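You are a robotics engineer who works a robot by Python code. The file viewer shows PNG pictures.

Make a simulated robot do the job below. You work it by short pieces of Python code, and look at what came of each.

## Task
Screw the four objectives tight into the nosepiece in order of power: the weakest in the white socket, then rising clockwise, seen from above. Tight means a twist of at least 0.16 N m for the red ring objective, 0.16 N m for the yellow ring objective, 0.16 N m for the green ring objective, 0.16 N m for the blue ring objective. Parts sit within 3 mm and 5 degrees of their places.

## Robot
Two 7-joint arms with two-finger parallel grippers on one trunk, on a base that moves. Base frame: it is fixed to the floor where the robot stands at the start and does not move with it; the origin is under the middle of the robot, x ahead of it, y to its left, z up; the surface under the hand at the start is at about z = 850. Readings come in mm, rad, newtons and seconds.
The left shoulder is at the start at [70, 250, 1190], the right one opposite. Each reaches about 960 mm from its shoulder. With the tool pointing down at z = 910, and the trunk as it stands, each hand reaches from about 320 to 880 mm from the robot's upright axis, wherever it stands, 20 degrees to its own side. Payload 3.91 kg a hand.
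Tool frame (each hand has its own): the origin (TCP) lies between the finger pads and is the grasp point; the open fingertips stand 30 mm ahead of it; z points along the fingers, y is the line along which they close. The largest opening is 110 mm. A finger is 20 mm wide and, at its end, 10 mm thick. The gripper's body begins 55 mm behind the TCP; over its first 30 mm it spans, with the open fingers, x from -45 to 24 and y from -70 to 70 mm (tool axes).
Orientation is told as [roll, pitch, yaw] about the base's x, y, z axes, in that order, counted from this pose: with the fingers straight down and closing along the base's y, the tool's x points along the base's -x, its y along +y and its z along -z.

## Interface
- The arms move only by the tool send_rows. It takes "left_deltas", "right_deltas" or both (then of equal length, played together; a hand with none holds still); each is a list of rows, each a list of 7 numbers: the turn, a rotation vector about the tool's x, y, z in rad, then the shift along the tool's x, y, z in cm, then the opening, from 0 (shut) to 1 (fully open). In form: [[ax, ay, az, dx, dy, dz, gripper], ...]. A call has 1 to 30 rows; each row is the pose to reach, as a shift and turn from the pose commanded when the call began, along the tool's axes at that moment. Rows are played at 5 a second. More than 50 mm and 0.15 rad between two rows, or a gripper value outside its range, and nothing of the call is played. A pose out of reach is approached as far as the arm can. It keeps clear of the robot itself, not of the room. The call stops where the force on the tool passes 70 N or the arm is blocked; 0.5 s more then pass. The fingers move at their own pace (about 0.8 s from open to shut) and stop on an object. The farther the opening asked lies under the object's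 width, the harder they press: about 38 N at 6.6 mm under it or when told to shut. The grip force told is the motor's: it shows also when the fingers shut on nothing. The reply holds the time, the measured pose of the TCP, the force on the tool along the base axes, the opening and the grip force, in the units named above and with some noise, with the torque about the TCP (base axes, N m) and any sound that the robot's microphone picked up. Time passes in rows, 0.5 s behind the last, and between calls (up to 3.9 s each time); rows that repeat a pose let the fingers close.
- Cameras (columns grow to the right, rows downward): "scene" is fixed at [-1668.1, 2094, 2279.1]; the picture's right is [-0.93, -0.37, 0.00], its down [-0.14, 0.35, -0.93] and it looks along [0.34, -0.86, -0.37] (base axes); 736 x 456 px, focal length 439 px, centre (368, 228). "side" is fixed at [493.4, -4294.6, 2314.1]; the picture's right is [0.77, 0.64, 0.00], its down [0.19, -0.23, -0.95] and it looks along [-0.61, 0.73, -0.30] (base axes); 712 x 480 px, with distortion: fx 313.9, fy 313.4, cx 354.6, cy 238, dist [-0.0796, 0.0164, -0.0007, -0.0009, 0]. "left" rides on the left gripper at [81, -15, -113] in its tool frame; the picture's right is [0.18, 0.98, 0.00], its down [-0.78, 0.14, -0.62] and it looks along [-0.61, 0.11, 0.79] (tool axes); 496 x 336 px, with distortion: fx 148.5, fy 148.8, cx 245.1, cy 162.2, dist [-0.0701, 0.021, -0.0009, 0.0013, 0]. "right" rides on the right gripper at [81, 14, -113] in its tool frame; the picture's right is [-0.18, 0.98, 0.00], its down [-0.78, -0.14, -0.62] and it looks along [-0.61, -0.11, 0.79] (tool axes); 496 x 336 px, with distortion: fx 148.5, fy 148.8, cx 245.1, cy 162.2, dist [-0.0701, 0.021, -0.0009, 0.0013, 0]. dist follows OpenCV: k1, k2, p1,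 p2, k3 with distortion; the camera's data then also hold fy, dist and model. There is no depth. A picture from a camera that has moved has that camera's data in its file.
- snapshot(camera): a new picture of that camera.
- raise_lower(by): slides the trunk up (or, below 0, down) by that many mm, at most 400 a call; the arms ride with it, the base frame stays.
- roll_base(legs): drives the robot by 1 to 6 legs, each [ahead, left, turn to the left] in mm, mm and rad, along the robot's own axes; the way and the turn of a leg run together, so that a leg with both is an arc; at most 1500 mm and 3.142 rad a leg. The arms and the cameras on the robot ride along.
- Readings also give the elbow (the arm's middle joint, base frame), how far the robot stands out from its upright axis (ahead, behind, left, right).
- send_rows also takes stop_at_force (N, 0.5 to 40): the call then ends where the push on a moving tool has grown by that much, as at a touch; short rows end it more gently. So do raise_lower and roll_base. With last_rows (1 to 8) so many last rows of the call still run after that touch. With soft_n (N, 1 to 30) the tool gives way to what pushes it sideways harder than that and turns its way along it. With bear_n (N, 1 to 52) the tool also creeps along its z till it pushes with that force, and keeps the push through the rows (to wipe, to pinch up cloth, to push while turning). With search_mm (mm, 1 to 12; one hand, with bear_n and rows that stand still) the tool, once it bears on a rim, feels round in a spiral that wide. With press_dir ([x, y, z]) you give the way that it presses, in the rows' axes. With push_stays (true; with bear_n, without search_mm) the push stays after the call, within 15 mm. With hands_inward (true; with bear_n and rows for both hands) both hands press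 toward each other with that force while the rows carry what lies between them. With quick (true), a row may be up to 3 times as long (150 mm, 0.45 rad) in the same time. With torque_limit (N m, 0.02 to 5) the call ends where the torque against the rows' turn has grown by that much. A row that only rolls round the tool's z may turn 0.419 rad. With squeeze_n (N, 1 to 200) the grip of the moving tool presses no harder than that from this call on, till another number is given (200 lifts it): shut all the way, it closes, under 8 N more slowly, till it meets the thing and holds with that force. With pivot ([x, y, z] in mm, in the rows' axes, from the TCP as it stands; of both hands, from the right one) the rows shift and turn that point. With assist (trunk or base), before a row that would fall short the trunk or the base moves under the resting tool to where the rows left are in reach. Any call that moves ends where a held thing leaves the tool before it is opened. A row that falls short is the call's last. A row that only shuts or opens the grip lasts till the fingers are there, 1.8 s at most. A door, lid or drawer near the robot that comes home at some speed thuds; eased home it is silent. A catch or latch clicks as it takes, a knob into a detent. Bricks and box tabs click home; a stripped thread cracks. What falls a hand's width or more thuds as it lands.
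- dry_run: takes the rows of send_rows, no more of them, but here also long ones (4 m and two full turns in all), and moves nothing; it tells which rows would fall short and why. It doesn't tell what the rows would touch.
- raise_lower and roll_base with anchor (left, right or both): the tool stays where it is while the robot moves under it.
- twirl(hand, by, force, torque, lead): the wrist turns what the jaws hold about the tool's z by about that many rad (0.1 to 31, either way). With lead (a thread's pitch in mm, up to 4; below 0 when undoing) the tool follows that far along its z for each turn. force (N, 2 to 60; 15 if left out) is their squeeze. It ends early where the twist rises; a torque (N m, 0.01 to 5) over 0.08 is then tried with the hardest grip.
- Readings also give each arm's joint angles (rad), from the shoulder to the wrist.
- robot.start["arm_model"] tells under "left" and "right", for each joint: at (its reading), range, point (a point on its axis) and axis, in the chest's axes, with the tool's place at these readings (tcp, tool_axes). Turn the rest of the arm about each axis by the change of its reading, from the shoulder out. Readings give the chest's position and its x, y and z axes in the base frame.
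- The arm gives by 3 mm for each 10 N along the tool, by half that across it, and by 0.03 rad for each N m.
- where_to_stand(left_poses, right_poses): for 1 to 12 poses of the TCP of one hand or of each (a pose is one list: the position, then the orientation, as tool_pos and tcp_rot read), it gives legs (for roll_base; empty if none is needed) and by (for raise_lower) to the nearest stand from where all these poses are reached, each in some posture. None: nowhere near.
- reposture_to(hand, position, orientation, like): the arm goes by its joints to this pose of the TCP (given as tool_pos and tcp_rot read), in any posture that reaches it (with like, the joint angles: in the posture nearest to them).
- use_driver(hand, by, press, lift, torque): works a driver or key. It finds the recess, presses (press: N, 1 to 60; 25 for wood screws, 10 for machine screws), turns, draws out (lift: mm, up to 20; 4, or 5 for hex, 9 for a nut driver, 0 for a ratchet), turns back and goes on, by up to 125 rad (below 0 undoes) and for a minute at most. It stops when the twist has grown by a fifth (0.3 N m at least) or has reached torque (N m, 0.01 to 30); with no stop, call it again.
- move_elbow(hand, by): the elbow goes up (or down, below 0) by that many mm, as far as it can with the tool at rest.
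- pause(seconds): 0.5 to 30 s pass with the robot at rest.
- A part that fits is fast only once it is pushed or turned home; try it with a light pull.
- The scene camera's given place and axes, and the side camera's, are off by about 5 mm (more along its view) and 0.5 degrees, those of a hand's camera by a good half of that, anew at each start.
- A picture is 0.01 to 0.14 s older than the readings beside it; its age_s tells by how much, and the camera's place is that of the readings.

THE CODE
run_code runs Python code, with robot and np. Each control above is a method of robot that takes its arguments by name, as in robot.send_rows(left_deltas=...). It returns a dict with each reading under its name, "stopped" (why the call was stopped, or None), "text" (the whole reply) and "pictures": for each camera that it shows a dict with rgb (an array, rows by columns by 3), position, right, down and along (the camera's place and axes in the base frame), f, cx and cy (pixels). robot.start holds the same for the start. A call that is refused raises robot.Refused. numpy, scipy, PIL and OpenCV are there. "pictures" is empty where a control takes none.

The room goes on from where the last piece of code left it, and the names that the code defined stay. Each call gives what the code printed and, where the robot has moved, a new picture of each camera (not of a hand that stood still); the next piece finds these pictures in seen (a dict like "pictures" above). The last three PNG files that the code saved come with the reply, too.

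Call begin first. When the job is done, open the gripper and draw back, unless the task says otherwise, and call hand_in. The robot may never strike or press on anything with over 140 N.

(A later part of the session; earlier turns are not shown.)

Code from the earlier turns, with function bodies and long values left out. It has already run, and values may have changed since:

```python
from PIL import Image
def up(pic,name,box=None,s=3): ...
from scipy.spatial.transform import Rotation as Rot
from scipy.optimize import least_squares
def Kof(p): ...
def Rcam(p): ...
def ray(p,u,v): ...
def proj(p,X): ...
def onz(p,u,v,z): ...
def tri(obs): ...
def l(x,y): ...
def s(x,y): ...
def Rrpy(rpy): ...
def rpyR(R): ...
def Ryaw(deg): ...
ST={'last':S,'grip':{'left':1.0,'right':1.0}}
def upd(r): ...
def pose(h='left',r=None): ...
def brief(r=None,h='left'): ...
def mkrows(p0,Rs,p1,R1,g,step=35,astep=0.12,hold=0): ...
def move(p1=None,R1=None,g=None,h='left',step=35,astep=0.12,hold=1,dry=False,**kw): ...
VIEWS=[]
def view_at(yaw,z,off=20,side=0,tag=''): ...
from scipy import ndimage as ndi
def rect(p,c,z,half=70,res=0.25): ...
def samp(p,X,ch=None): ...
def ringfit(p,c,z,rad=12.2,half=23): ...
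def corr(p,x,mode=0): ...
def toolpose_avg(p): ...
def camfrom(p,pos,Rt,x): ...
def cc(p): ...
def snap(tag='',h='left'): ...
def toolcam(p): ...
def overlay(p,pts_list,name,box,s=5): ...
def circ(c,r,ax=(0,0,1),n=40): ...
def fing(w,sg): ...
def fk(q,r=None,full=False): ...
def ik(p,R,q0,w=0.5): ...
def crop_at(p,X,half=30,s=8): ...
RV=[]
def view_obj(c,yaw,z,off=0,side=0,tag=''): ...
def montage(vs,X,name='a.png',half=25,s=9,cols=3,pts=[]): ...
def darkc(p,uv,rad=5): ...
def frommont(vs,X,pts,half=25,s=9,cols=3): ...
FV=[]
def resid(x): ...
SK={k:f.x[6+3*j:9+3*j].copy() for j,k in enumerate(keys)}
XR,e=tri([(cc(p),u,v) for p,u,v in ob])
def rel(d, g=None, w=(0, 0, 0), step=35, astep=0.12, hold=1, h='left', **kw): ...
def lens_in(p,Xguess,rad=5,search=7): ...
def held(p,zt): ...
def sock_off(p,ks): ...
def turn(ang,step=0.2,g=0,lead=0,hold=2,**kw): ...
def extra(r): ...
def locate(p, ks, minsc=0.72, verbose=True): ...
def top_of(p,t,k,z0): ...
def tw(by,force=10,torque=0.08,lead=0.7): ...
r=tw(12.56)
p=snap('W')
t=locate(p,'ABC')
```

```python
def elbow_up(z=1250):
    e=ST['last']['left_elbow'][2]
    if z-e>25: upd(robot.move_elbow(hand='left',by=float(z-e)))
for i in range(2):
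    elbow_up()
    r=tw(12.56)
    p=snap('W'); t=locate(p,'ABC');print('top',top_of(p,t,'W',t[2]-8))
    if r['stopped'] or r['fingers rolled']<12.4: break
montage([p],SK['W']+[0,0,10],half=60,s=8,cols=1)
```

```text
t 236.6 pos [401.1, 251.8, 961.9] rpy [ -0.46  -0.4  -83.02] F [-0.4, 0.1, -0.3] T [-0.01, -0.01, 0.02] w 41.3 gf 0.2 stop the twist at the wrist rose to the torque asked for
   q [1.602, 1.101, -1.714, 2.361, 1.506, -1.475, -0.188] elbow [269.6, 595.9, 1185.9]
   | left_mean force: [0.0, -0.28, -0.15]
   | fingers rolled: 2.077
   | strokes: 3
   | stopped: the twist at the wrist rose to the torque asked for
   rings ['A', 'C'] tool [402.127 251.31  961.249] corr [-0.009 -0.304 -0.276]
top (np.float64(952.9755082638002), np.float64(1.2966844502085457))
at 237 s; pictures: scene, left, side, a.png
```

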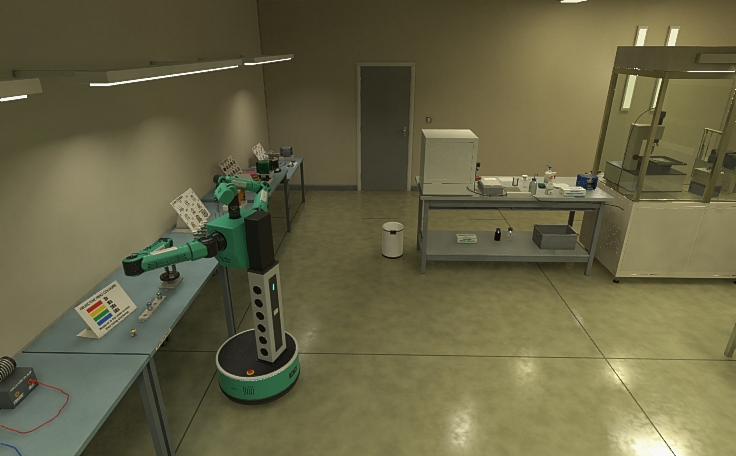

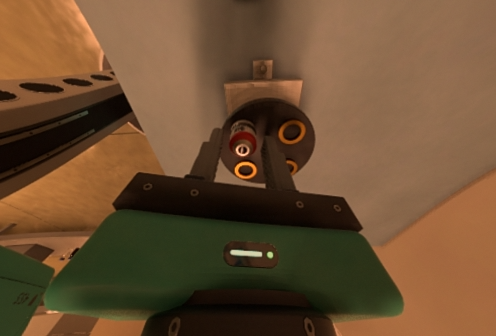

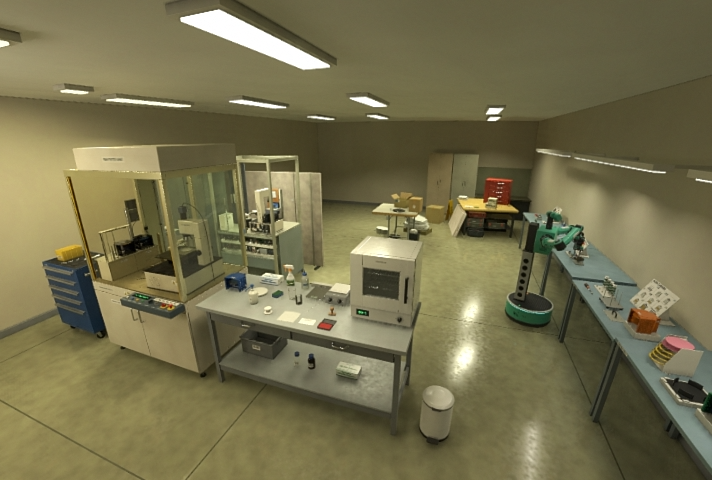

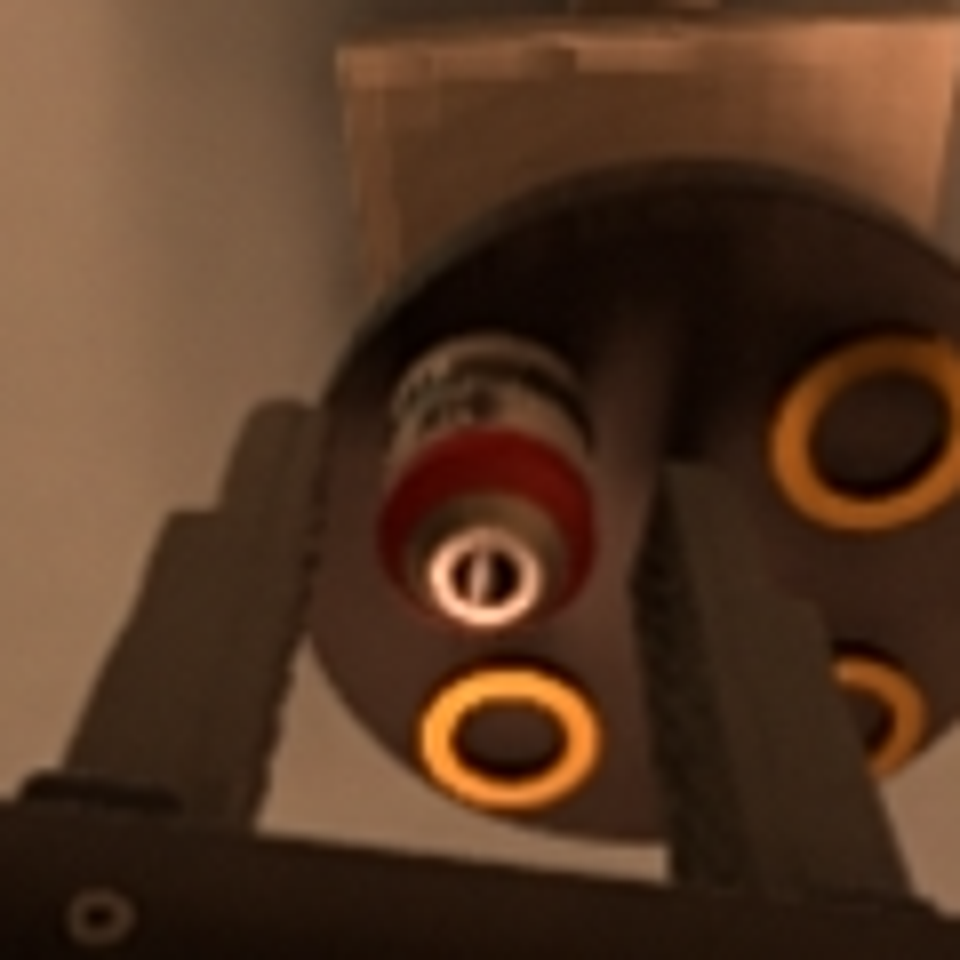

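```python
rel([0,0,70],step=15); 
move([400,400,1150],Ryaw(0)); brief()
def Rtilt(yaw,pitch): return Ryaw(yaw)@Rot.from_euler('y',pitch,degrees=True).as_matrix()
CRT=np.array([81,14,-113.])
Rr=Rtilt(90,-70); tcp=np.array([401,135,942])-Rr@CRT; print(tcp)
move(tcp+[0,-100,100],Rr,h='right',dry=True)
move(tcp,Rr,h='right',dry=True)
```

```text
t 241.2 pos [400.5, 399.9, 1149.9] rpy [0.11 0.06 0.17] F [0.3, 0.1, 0.3] T [0.0, -0.01, 0.01] w 41.3 gf 0.0 stop None
   q [2.005, 1.408, -1.543, 2.175, 1.897, -1.901, 0.824] elbow [145.6, 638.7, 1216.2]
[415.    268.889 979.467]
every row is in reach
every row is in reach
at 241 s; pictures: scene, left, side
```

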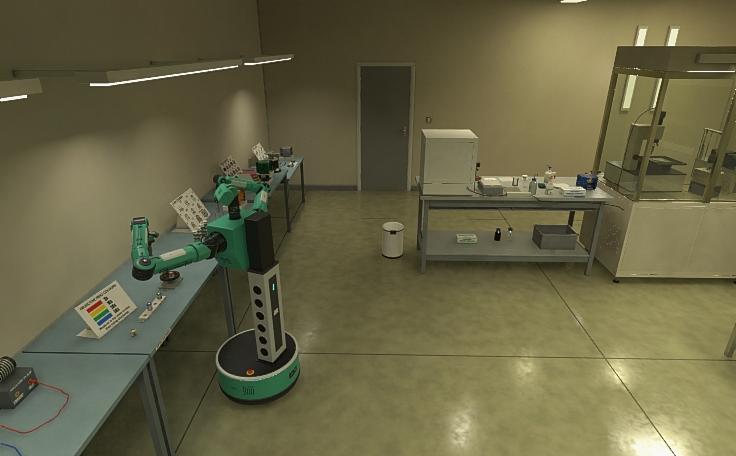

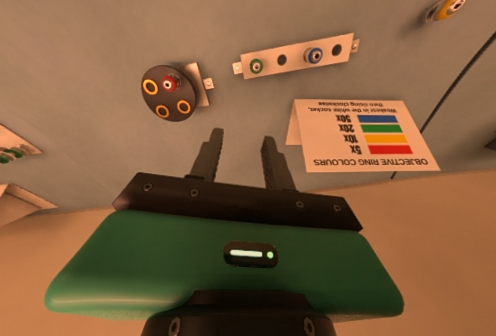

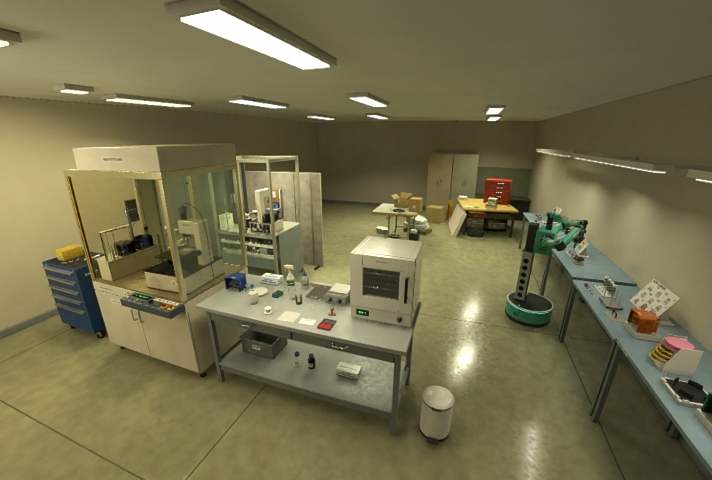

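```python
move(tcp+[0,-180,150],Rr,h='right'); brief(h='right')
move(tcp+[0,-60,50],Rr,h='right'); brief(h='right')
r=move(tcp+[0,-10,5],Rr,h='right',step=15,hold=3,stop_at_force=5); brief(h='right')
pr=robot.snapshot(camera='right')['pictures']['right']; print(pr['position'])
b=crop_at(pr,SK['W']+[0,0,10],60); im=overlay(pr,[],None,b,8); Image.fromarray(im[::-1,::-1]).save('a.png')
```

```text
t 245.7 pos [414.2, 90.7, 1130.2] rpy [  0.17 -69.84  89.5 ] F [-0.2, 0.8, 0.7] T [0.0, -0.02, -0.03] w 110.1 gf 0.1 stop None
   q [1.522, 0.597, -1.478, 2.229, -1.71, 0.431, -2.988] elbow [410.5, -456.7, 1169.7]
t 248.0 pos [417.0, 208.2, 1028.5] rpy [  0.4  -70.13  89.95] F [0.3, 0.4, 0.6] T [0.01, -0.05, 0.01] w 110.1 gf 0.0 stop None
   q [1.391, 0.278, -1.63, 2.002, -2.211, 0.353, -2.676] elbow [453.4, -341.4, 1108.7]
t 251.5 pos [414.2, 259.5, 987.1] rpy [ -0.92 -70.36  90.64] F [0.3, -0.9, 0.2] T [-0.02, 0.01, 0.01] w 110.1 gf 0.1 stop None
   q [1.269, 0.148, -1.627, 1.869, -2.328, 0.372, -2.677] elbow [448.6, -287.1, 1063.5]
[398.9 127.6 947.8]
at 252 s; pictures: scene, right, side, a.png
```

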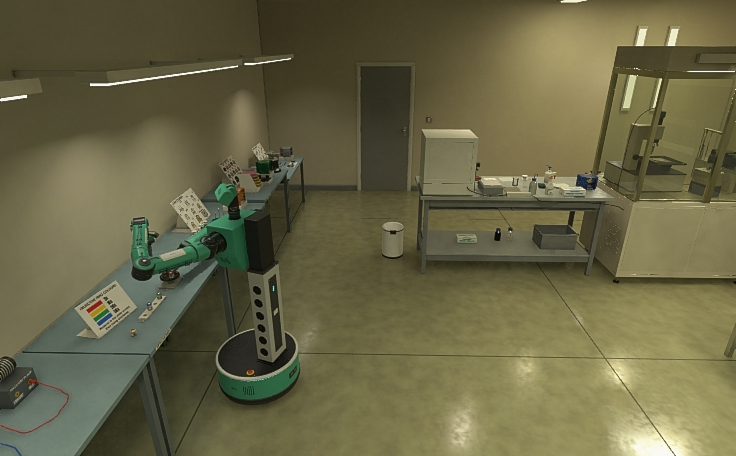

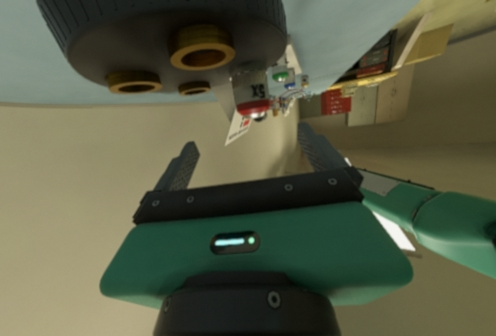

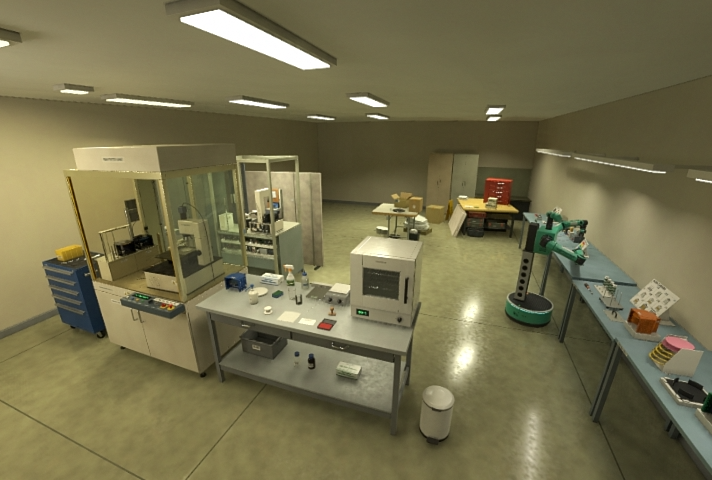

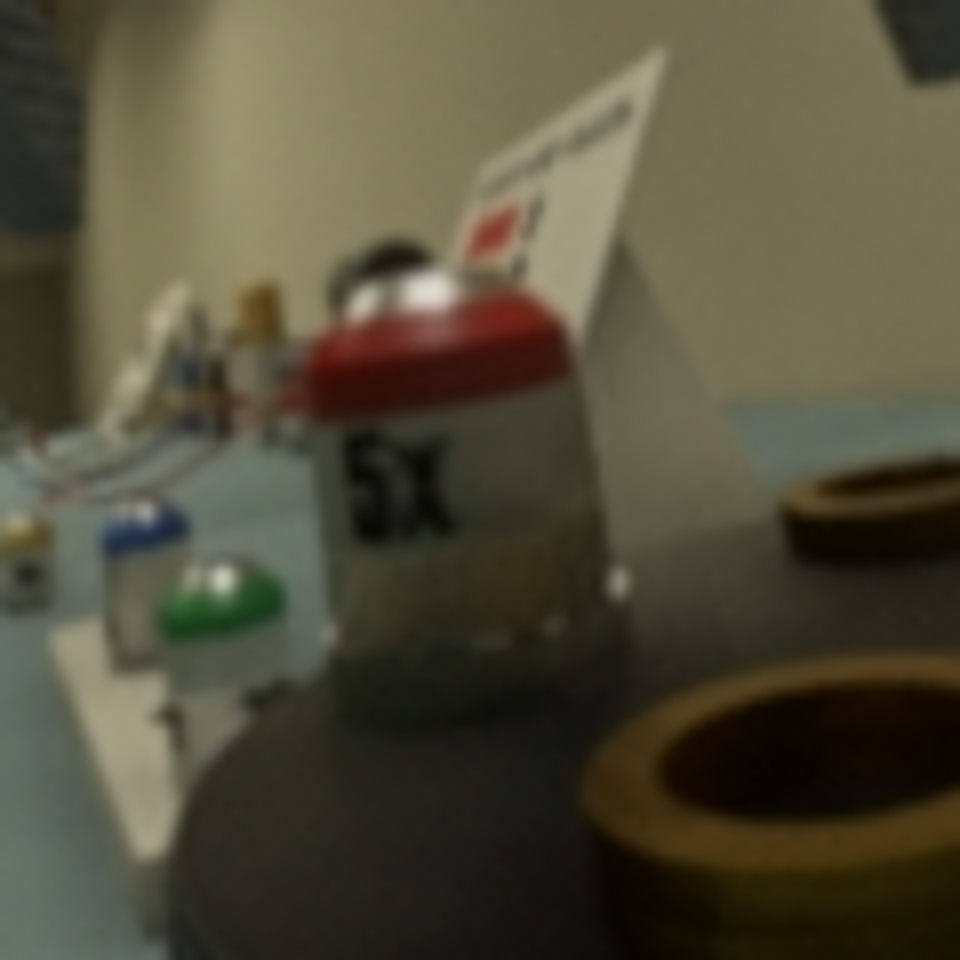

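```python
move(tcp+[0,-70,60],Rr,h='right'); move([415,-70,1160],Rr,h='right'); brief(h='right')
move([SK['W'][0],SK['W'][1],1040],Ryaw(-90),g=0.36); elbow_up()
move([SK['W'][0],SK['W'][1],995],Ryaw(-150),hold=2)
def centre(k,ks,z,n=2):
    for i in range(n):
        p=snap(k); t=locate(p,ks); d=np.r_[(SK[k]-t)[:2],z-t[2]]
        e=rpyR(p['aR']); a=e[2]; w=-(Rot.from_euler('z',a).as_matrix()@np.array([e[0],e[1],0]))
        if np.linalg.norm(d)<0.5 and np.linalg.norm(w)<0.004: break
        r=rel(d,w=w*.8,step=5,hold=3,stop_at_force=5)
        if r['stopped']: break
    brief()
centre('W','ABC',995,1); centre('W','ABC',957)
rel([0,0,0],g=0,hold=7,squeeze_n=8); brief(); extra(ST['last'])
rel([0,0,0],g=0,hold=4,squeeze_n=38); brief(); extra(ST['last'])
def torque(n=6):
    T=[];F=[]
    for i in range(n):
        r=upd(robot.pause(seconds=0.5)); T.append(r['left_ft_torque']);F.append(r['left_mean force'])
    return np.mean(T,0),np.mean(F,0)
print(torque())
```

```text
t 255.3 pos [414.9, -69.2, 1158.8] rpy [  0.8  -70.02  89.04] F [0.8, -0.1, -1.3] T [-0.03, 0.04, 0.01] w 110.1 gf 0.0 stop None
   q [2.534, 0.791, -2.567, 2.321, -2.461, -0.468, -2.084] elbow [251.1, -527.6, 1408.7]
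   rings ['A', 'B', 'C'] tool [401.497 254.973 994.531] corr [-0.768  0.876 -0.487]
t 262.5 pos [400.1, 252.8, 996.2] rpy [   0.23    0.11 -150.29] F [-0.5, 0.0, -0.2] T [0.03, 0.03, 0.03] w 39.2 gf 0.1 stop None
   q [1.819, 1.094, -1.833, 2.372, 1.616, -1.461, -1.361] elbow [268.2, 596.5, 1225.1]
   rings ['A', 'B', 'C'] tool [401.359 252.494 994.966] corr [-0.332 -0.023 -0.774]
   rings ['A', 'B', 'C'] tool [401.466 252.651 957.361] corr [-0.685 -0.209 -0.283]
t 265.9 pos [401.6, 253.4, 958.4] rpy [   0.06   -0.06 -150.34] F [0.0, -0.5, 0.6] T [-0.01, 0.04, 0.01] w 39.2 gf 0.0 stop None
   q [1.738, 1.089, -1.869, 2.365, 1.515, -1.408, -1.353] elbow [268.8, 593.4, 1208.2]
t 268.7 pos [401.5, 253.3, 958.0] rpy [   0.06    0.06 -150.4 ] F [0.3, -0.6, -0.7] T [-0.02, -0.02, -0.04] w 26.2 gf 7.7 stop None
   q [1.737, 1.089, -1.869, 2.368, 1.511, -1.408, -1.351] elbow [268.8, 593.4, 1208.2]
   | left_mean force: [0.27, -0.48, 0.08]
   | left joints allow a turn about the tool's z of: [1.571, -4.363]
t 269.8 pos [401.5, 253.3, 958.0] rpy [   0.06    0.06 -150.46] F [1.3, -3.5, 0.0] T [0.01, -0.07, 0.0] w 25.5 gf 35.1 stop None
   q [1.737, 1.091, -1.869, 2.368, 1.511, -1.408, -1.353] elbow [272.9, 598.0, 1209.3]
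   | left_mean force: [0.84, -2.24, -0.08]
   | left joints allow a turn about the tool's z of: [1.571, -4.363]
(array([ 0.028, -0.027, -0.008]), array([ 1.215, -2.74 , -0.097]))
at 273 s; pictures: scene, right, left, side
```

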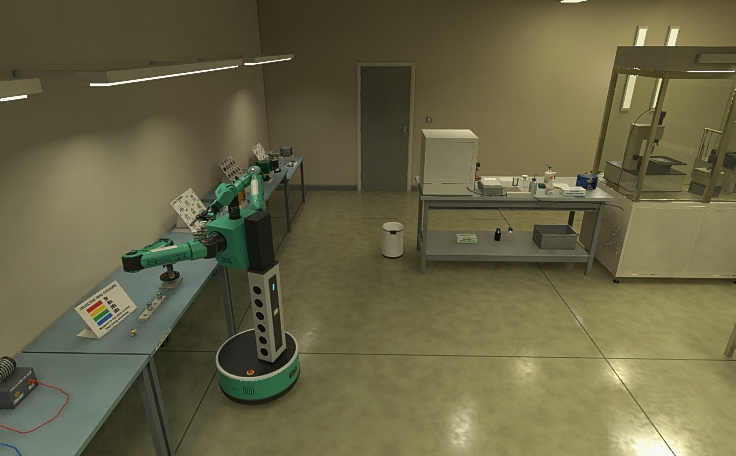

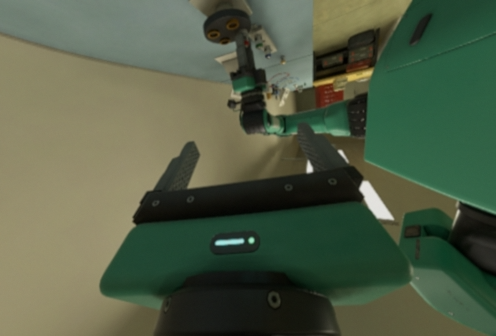

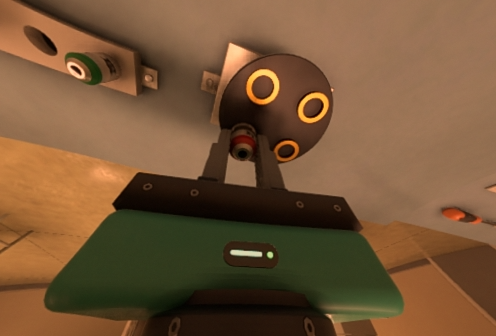

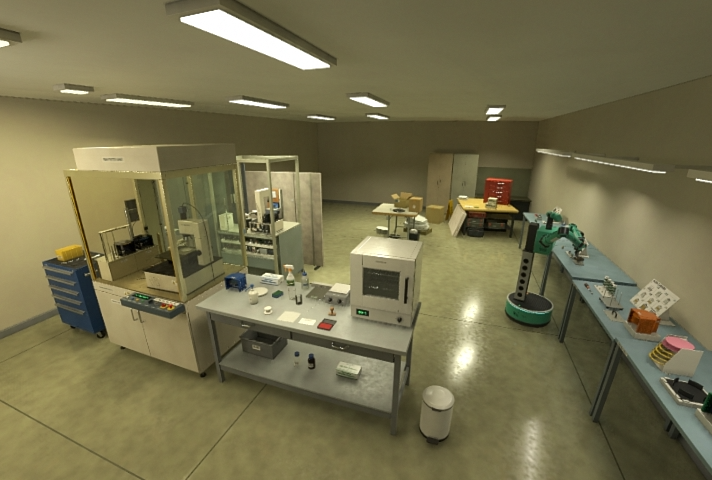

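```python
def creep(target,step=0.01,nmax=15,n=3):
    tot=0
    for i in range(nmax):
        r=turn(step,step=step,hold=1); tot+=step
        T,F=torque(n); T=(T*n+np.array(r['left_ft_torque']))/(n+1)
        snd=[ln for ln in r['text'].split('\n') if 'sound' in ln or 'hear' in ln]
        print(f"{tot:.3f} yaw {np.degrees(ST['last']['left_tcp_rot'][2]):.2f} T",T,'F',F,snd,r['stopped'])
        if T[2]>=target or r['stopped']: break
    return T
T=creep(0.20,nmax=12)
```

```text
0.010 yaw -150.46 T [ 0.035 -0.018  0.19 ] F [ 0.847 -2.717  1.657] [] None
0.020 yaw -151.20 T [ 0.023 -0.012  0.22 ] F [-0.253  0.337  2.453] [] None
at 277 s; pictures: scene, side
```

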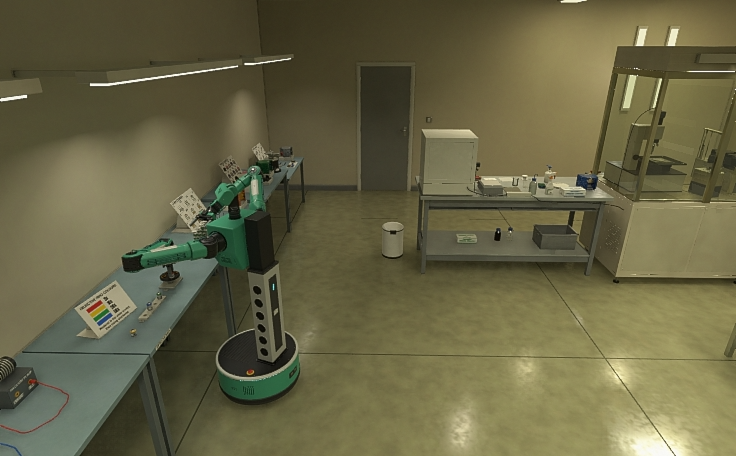

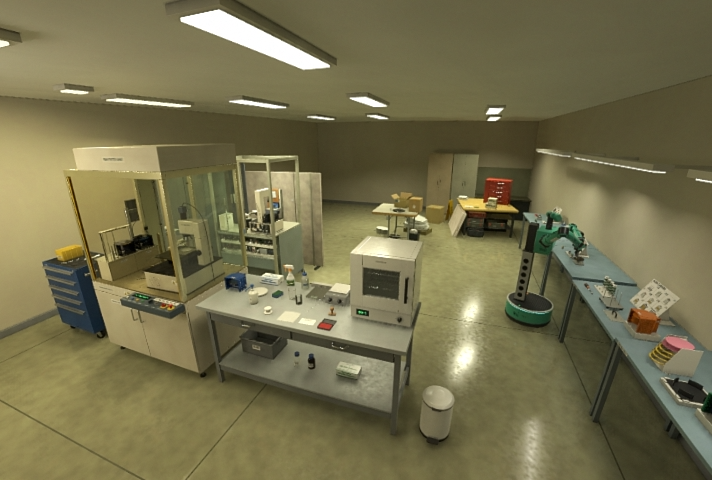

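```python
print(torque(8))
T=creep(0.235,nmax=3,n=6)
```

```text
(array([ 0.022, -0.021,  0.21 ]), array([-0.27 ,  0.331,  2.513]))
0.010 yaw -151.78 T [ 0.023 -0.019  0.213] F [2.423 1.42  2.457] [] None
0.020 yaw -152.41 T [-0.01  -0.021  0.22 ] F [-0.138  0.627  2.655] [] None
0.030 yaw -152.64 T [ 0.007 -0.031  0.22 ] F [-0.102  0.33   2.648] [] None
at 291 s; pictures: scene, side
```

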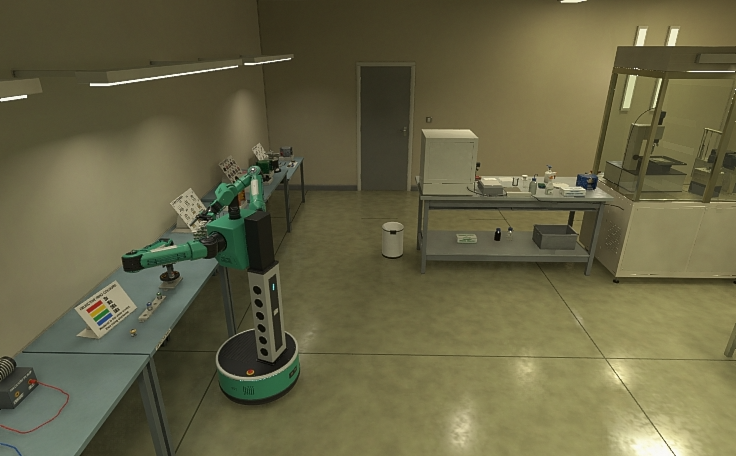

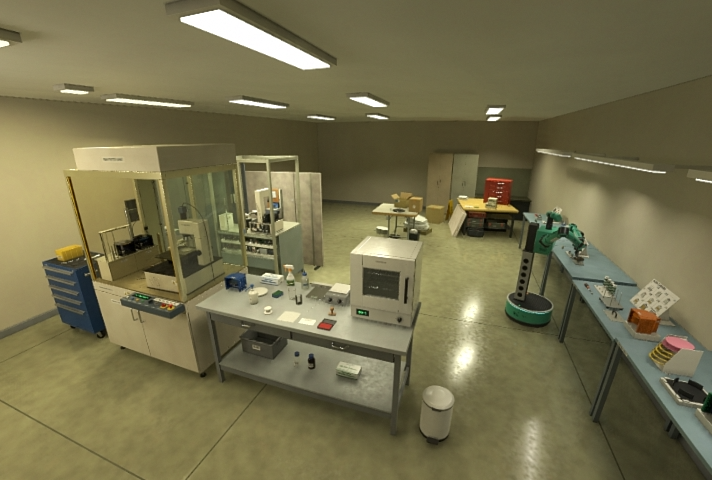

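```python
T=creep(0.235,step=0.03,nmax=3,n=6)
```

```text
0.030 yaw -154.53 T [ 0.009 -0.044  0.244] F [-0.555  0.007  0.023] [] None
at 295 s; pictures: scene, side
```

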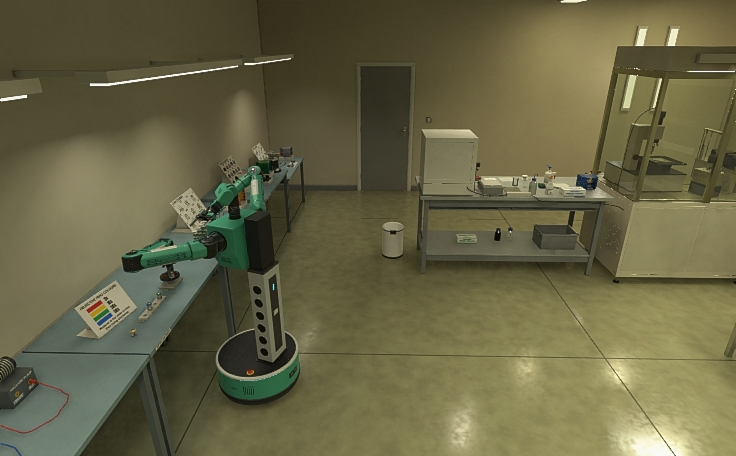

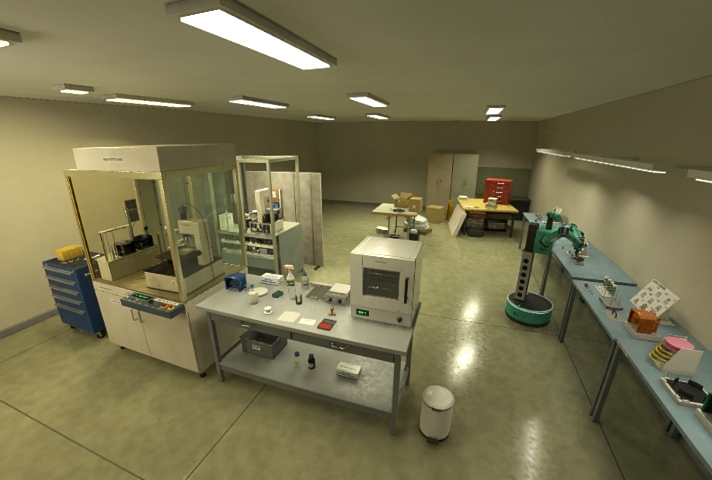

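```python
rel([0,0,0],g=0.35,hold=5); brief(); extra(ST['last'])
p=snap('W'); t=locate(p,'ABC');print('top',top_of(p,t,'W',953))
rel([0,0,70],step=15)
move([400,330,1080],Ryaw(0),g=0.55); brief()
p=snap('y'); up(p,'a.png',None,3)
print(onz(cc(VIEWS[-1]),447,10,890))
move([240,700,1000],Ryaw(0),dry=True)
```

```text
t 296.5 pos [401.7, 253.1, 958.2] rpy [   0.      0.   -154.87] F [0.0, 0.6, -0.6] T [0.01, 0.02, 0.01] w 38.7 gf 0.0 stop None
   q [1.735, 1.087, -1.866, 2.367, 1.513, -1.41, -1.431] elbow [268.9, 594.2, 1209.0]
   | left_mean force: [-0.15, -0.16, -0.1]
   | left joints allow a turn about the tool's z of: [1.571, -4.363]
   rings ['A', 'B', 'C'] tool [401.547 252.506 957.232] corr [ 0.132  0.134 -0.486]
top (np.float64(953.5886905902144), np.float64(0.1844868449318599))
t 303.3 pos [398.9, 330.1, 1079.8] rpy [-0.11 -0.23  0.11] F [0.5, 0.0, -0.3] T [-0.02, -0.02, 0.03] w 60.7 gf 0.0 stop None
   q [2.098, 1.299, -1.834, 2.313, 1.833, -1.653, 1.009] elbow [184.1, 630.3, 1233.2]
[231.672 596.833 890.   ]
every row is in reach
at 303 s; pictures: scene, left, side, a.png
```

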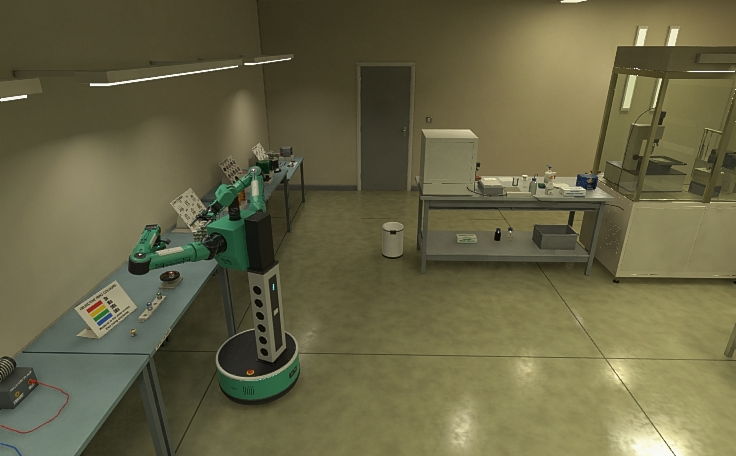

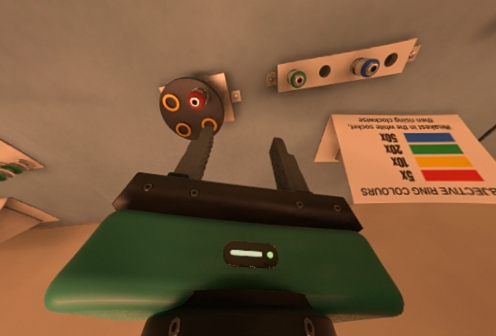

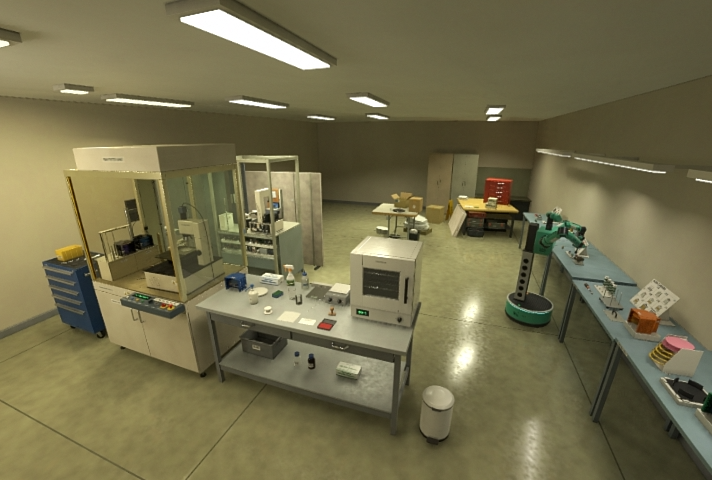

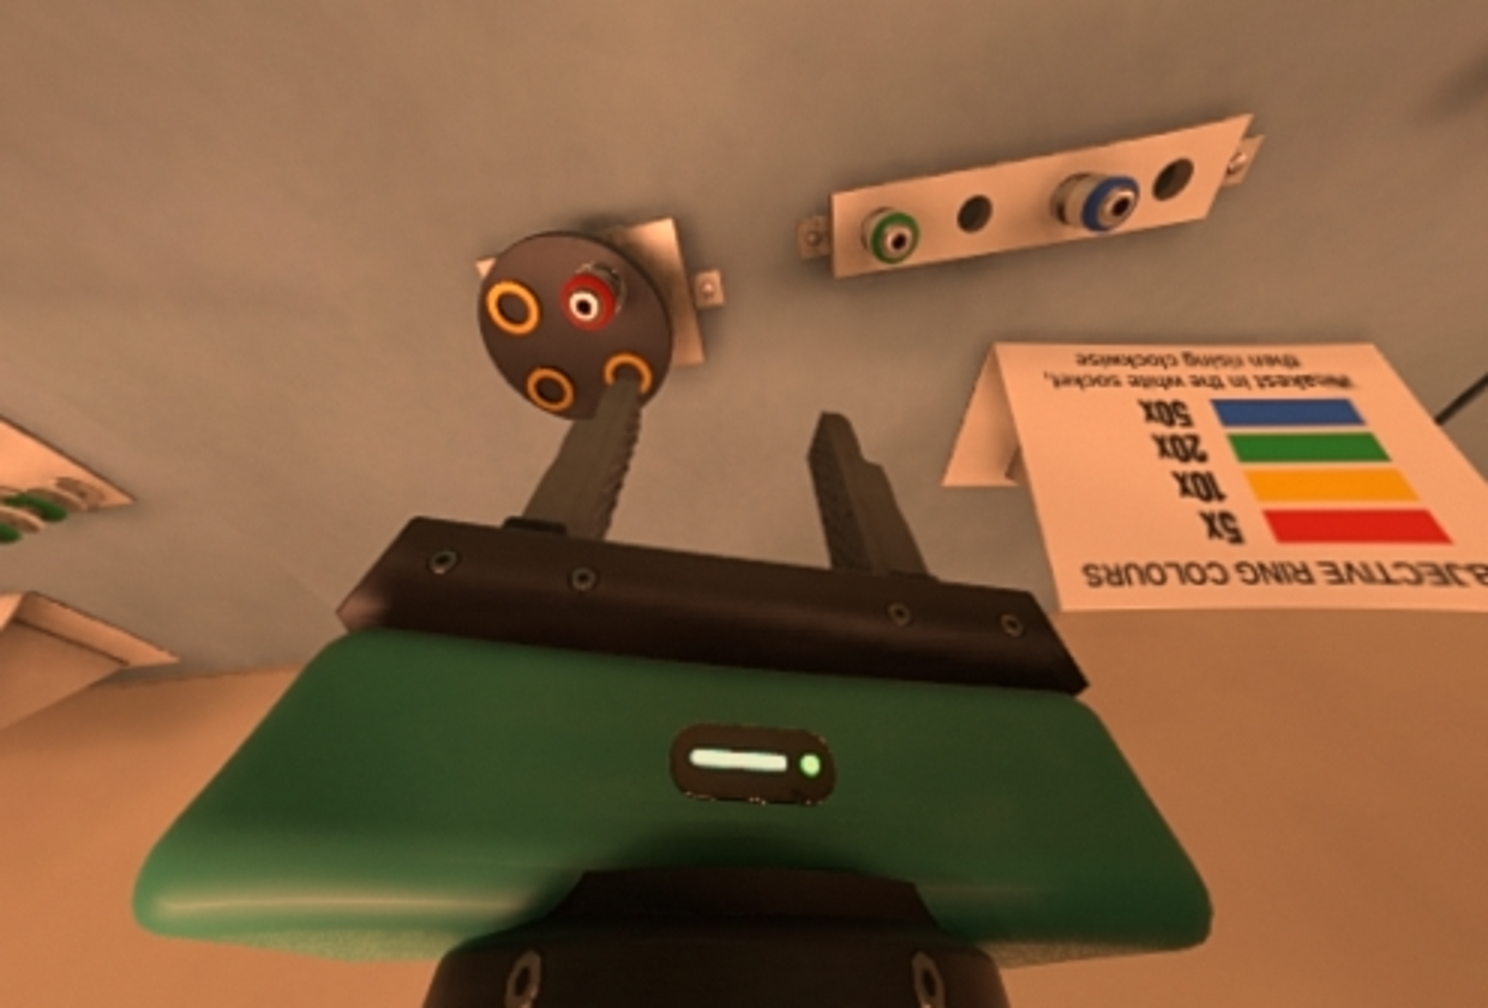

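```python
move([310,530,1080],Ryaw(0)); brief()
move([235,700,1010],Ryaw(0),hold=3); brief()
p=snap('y'); up(p,'a.png',None,3)
```

```text
t 305.8 pos [311.7, 527.2, 1081.0] rpy [ 0.06 -0.11 -0.11] F [0.2, 1.2, 0.1] T [0.0, 0.01, -0.01] w 60.7 gf 0.1 stop None
   q [2.035, 1.861, -1.627, 2.224, 1.705, -1.955, 0.391] elbow [-14.0, 639.4, 1131.8]
t 307.8 pos [234.7, 699.8, 1009.4] rpy [ 0.06 -0.11 -0.11] F [-0.3, -0.1, -0.4] T [-0.01, 0.01, 0.04] w 60.7 gf 0.1 stop None
   q [1.6, 2.128, -1.51, 1.911, 1.583, -1.653, -0.218] elbow [-126.1, 599.6, 1169.4]
at 308 s; pictures: scene, left, side, a.png
```

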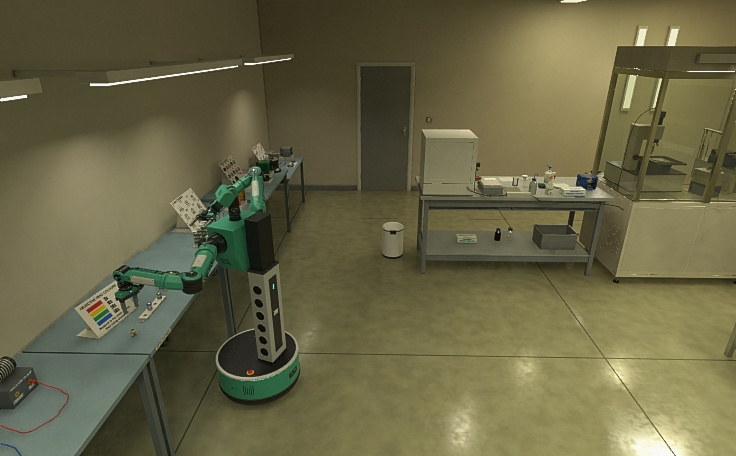

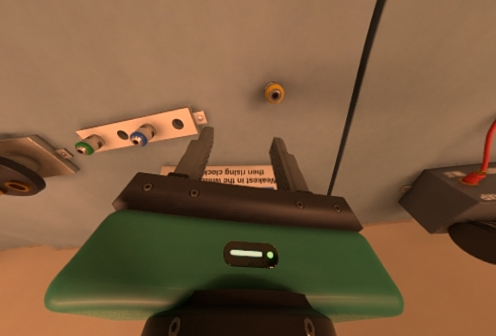

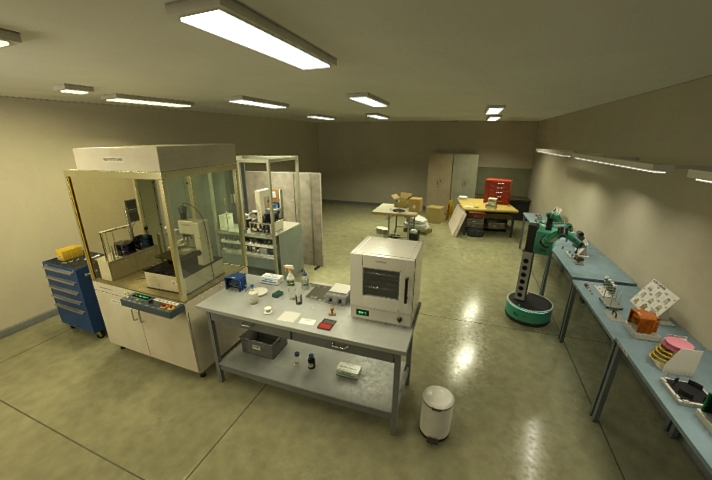

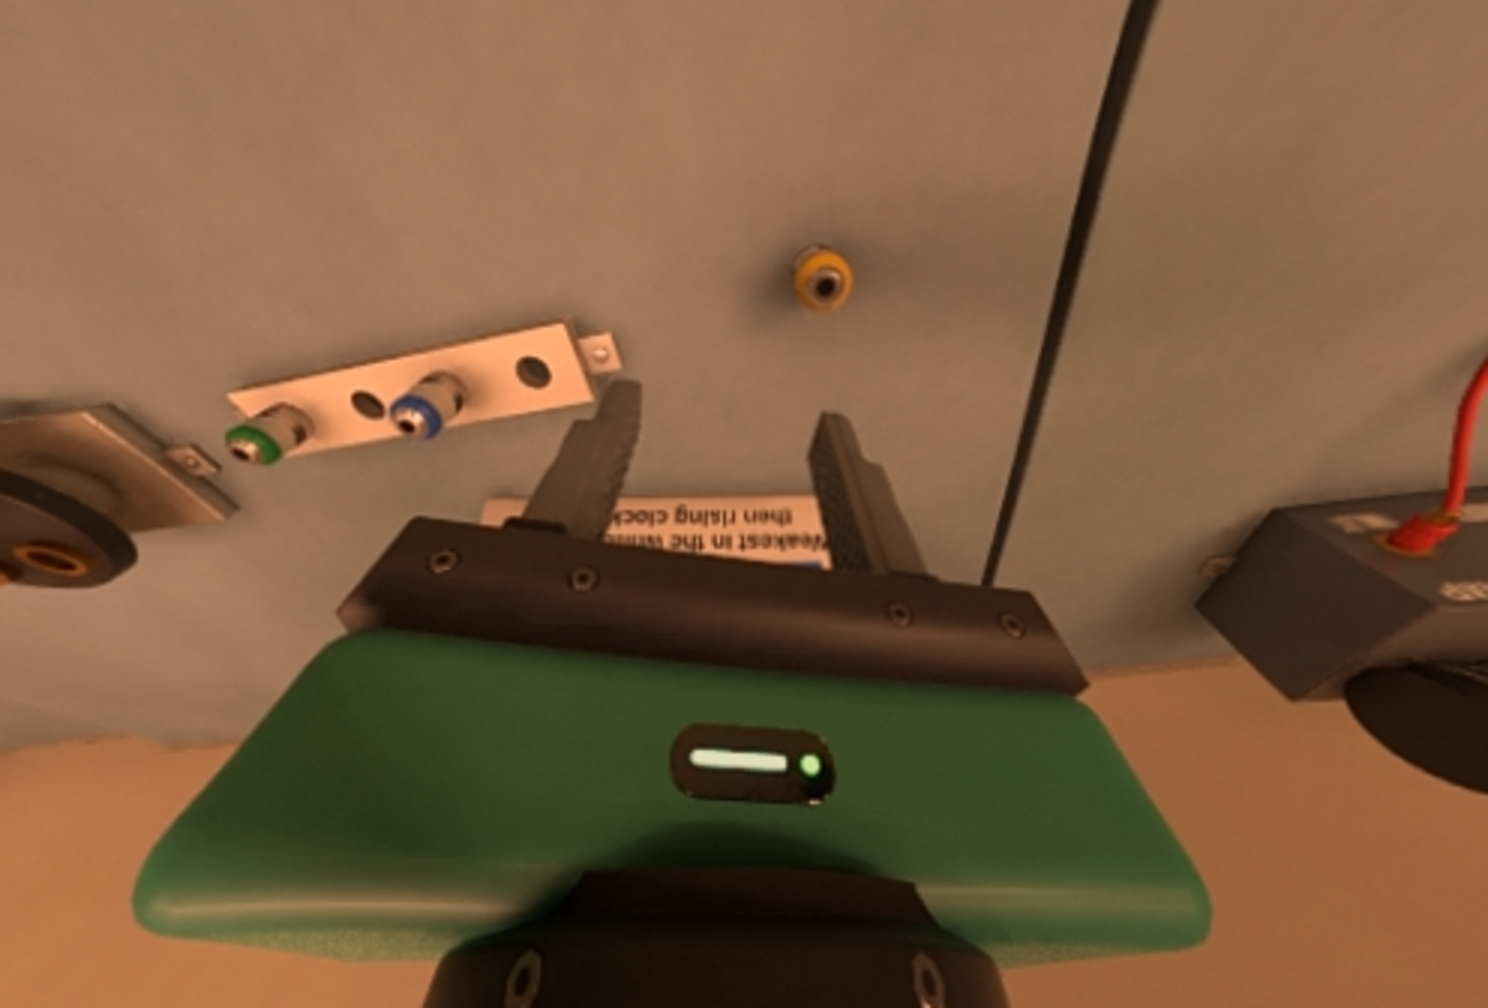

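```python
XY0=onz(p,826/3-.5,287/3-.5,890); print(XY0)
def survey(X0,yaws=(0,65,-65,0),dz=52):
    vs=[]
    for i,yaw in enumerate(yaws):
        vs.append(view_obj(X0,yaw,X0[2]+dz,0,0,'obj'))
    X=np.array(X0,float)
    for it in range(2):
        ob=[(p,*lens_in(p,X,search=8)[1]) for p in vs]; X,e=tri(ob)
    print(X,e)
    montage(vs,X-[0,0,10],half=25,s=9,cols=len(vs),pts=[circ(X,4),circ(X-[0,0,7],14)])
    return X,vs
XY,vs=survey(XY0)
```

```text
[204.218 741.877 890.   ]
t 309.1 pos [202.8, 742.5, 940.6] rpy [-0.06  0.11  0.11] F [1.2, 0.9, -0.2] T [-0.01, 0.01, -0.02] w 60.7 gf 0.1 stop None
   q [1.613, 2.162, -1.696, 1.799, 1.527, -1.487, -0.36] elbow [-136.6, 593.3, 1164.7]
t 311.8 pos [205.4, 744.5, 942.7] rpy [ 0.23  0.06 64.8 ] F [0.0, 0.5, 0.0] T [0.01, -0.03, 0.01] w 60.7 gf 0.0 stop None
   q [1.641, 2.159, -1.7, 1.796, 1.515, -1.511, 0.773] elbow [-135.5, 593.5, 1157.6]
t 316.3 pos [204.5, 739.9, 942.3] rpy [ -0.06  -0.23 -64.86] F [0.2, -0.4, 0.1] T [-0.03, 0.02, -0.02] w 60.7 gf 0.1 stop None
   q [1.571, 2.162, -1.67, 1.808, 1.55, -1.471, -1.485] elbow [-136.9, 593.2, 1170.2]
t 319.0 pos [202.3, 742.7, 941.6] rpy [ 0.17  0.   -0.11] F [-0.4, -0.3, -0.6] T [0.02, -0.01, 0.0] w 60.7 gf 0.2 stop None
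   q [1.595, 2.166, -1.679, 1.803, 1.534, -1.485, -0.361] elbow [-137.3, 593.1, 1165.2]
[203.185 742.155 891.246] [array([0.1, 1.6]), array([-0.4, -0.8]), array([-1.4, -1.1]), array([0.5, 0.2])]
at 319 s; pictures: scene, left, side, a.png
```

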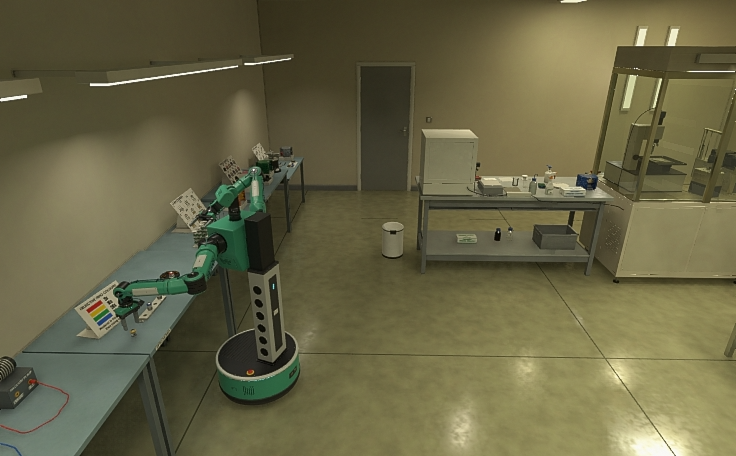

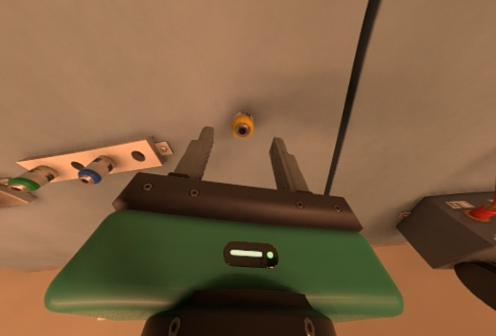

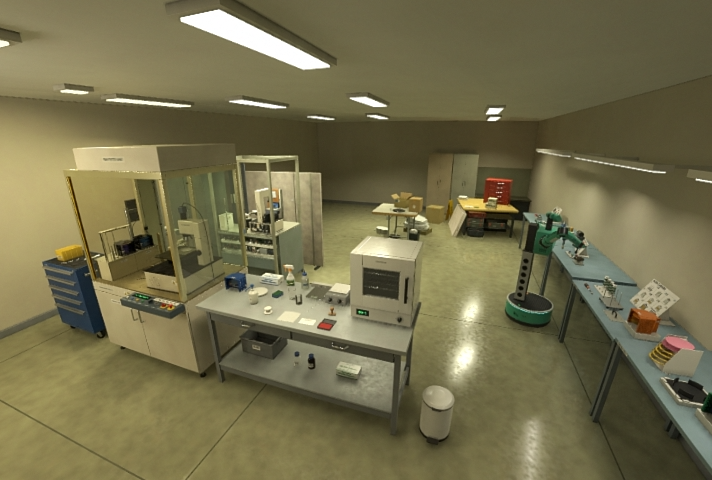

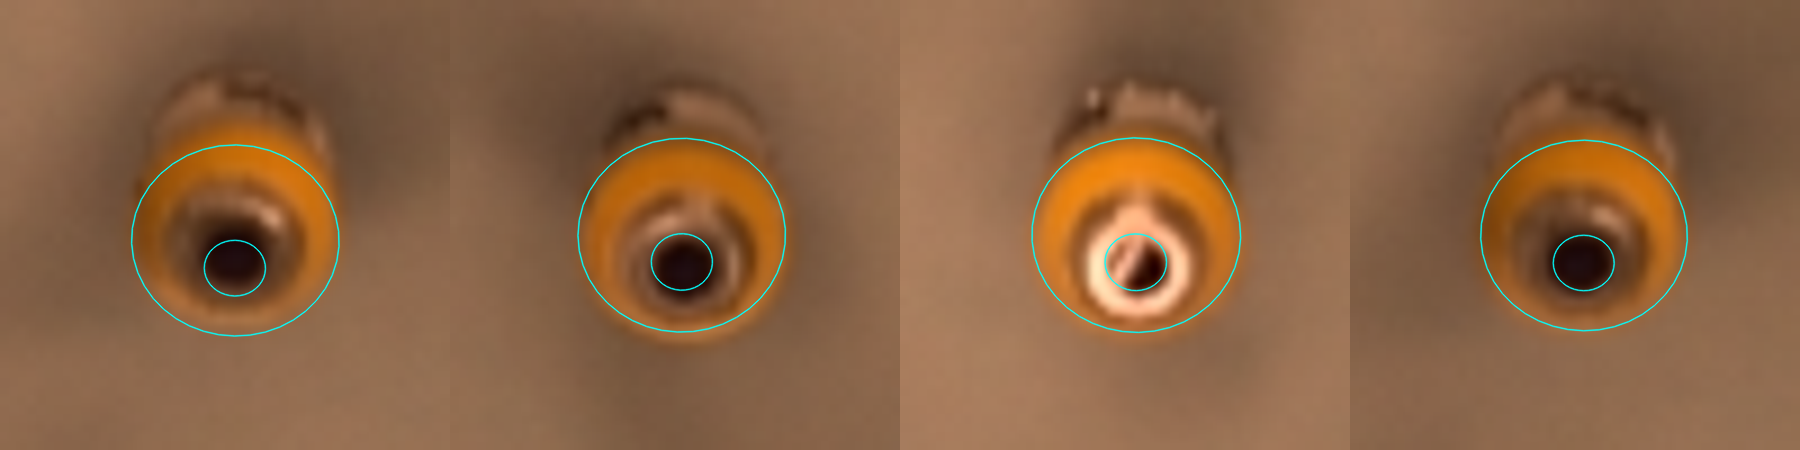

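```python
def chroma(p,col):
    im=p['rgb'].astype(float)+3; s=im.sum(2); R,G,B=[im[...,i]/s for i in range(3)]
    return {'red':R-G,'yellow':-B,'green':G-R,'blue':B-R}[col]
def ringblob(p,Xtop,col):
    c=chroma(p,col); u,v=proj(p,np.array(Xtop)-[0,0,9] if p['along'][2]<0 else np.array(Xtop)+[0,0,9])[0]
    rad=14*p['f']/((np.array(Xtop)-p['position'])@p['along'])
    th=np.linspace(0,2*np.pi,72,endpoint=False); rs=np.arange(0.6*rad,1.45*rad,0.05)
    for it in range(3):
        v_=ndi.map_coordinates(c,[v+rs[None]*np.sin(th)[:,None],u+rs[None]*np.cos(th)[:,None]],order=1)
        d=ndi.gaussian_filter1d(v_,12,axis=1,order=1); ro=rs[d.argmin(1)]; w=-d.min(1); w=np.clip(w/np.percentile(w,70),0,1)
        A=np.c_[np.cos(th),np.sin(th),np.ones_like(th),np.cos(2*th),np.sin(2*th)]
        x=least_squares(lambda x:(A@x-ro)*w,[0,0,rad,0,0],loss='soft_l1',f_scale=.2).x
        u+=x[0];v+=x[1]
    return u,v
RVc=[cc(p) for p in RV]
XRr,e=tri([(p,*ringblob(p,XR,'red')) for p in RVc]); print(XRr,XRr-XR,e)
XYr,e=tri([(p,*ringblob(p,XY,'yellow')) for p in vs]); print(XYr,e)
```

```text
[706.282 172.237 876.341] [-0.085  0.073 -8.963] [array([-0.6, -0.1]), array([-0.1, -0.1]), array([ 0. , -0.6]), array([-0.3,  0.4]), array([0.5, 0.1]), array([-0.5,  0.7])]
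[202.622 742.362 883.304] [array([0.1, 1.3]), array([ 0.1, -0.8]), array([-0.7, -0.5]), array([0.5, 0.1])]
at 319 s; pictures: none, as the robot has not moved
```

```python
q=toolcam(FV[3])
for nm,(x,y) in {'tip outer':(1293-900,560-450),'step in':(1280-900,620-450),'step out':(1256-900,624-450),'root out':(1215-900,790-450),'R step out':(1487-900,658-450),'R root':(1521-900,835-450)}.items():
    o,rr=ray(q,150+x/5-.5,110+y/5-.5); print(nm,o+rr*(10-o[0])/rr[0])
XY=XYr+[0,0,9]
def obj_off(p,Xtop,col):
    u,v=ringblob(p,Xtop,col); X=onz(p,u,v,Xtop[2]-9); return X-p['ap']
def level_w(p,gain=.8):
    e=rpyR(p['aR']); return -gain*(Rot.from_euler('z',e[2]).as_matrix()@np.array([e[0],e[1],0]))
def approach(Xtop,col,zg):
    p=snap(col); d=obj_off(p,Xtop,col); print('off',d)
    rel([d[0],d[1],Xtop[2]+36-p['ap'][2]],w=level_w(p),hold=2)
    p=snap(col); d=obj_off(p,Xtop,col); print('off',d)
    r=rel([d[0],d[1],zg-p['ap'][2]],step=5,hold=3,stop_at_force=5); brief()
    p=snap(col); d=obj_off(p,Xtop,col); print('off',d,p['ap'],np.degrees(rpyR(p['aR'])))
    montage([p],Xtop,half=45,s=8,cols=1)
    return d
d=approach(XY,'yellow',897)
```

```text
tip outer [ 10.    -16.194  23.748]
step in [ 10.    -16.485   1.023]
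step out [ 10.    -20.361  -1.343]
root out [ 10.    -20.637 -41.599]
R step out [10.    20.304 -1.46 ]
R root [ 10.     19.873 -43.079]
off [ -0.466  -0.618 -58.246]
off [ -1.178   0.227 -46.461]
t 321.9 pos [201.1, 741.6, 895.6] rpy [ 0.17  0.   -0.23] F [0.1, 0.5, 0.1] T [-0.04, -0.02, -0.03] w 60.7 gf 0.0 stop None
   q [1.599, 2.152, -1.798, 1.787, 1.508, -1.374, -0.36] elbow [-133.6, 593.7, 1159.0]
off [ -0.28   -0.436 -12.26 ] [201.765 741.672 895.564] [ 0.172  0.013 -0.208]
at 322 s; pictures: scene, left, side, a.png
```

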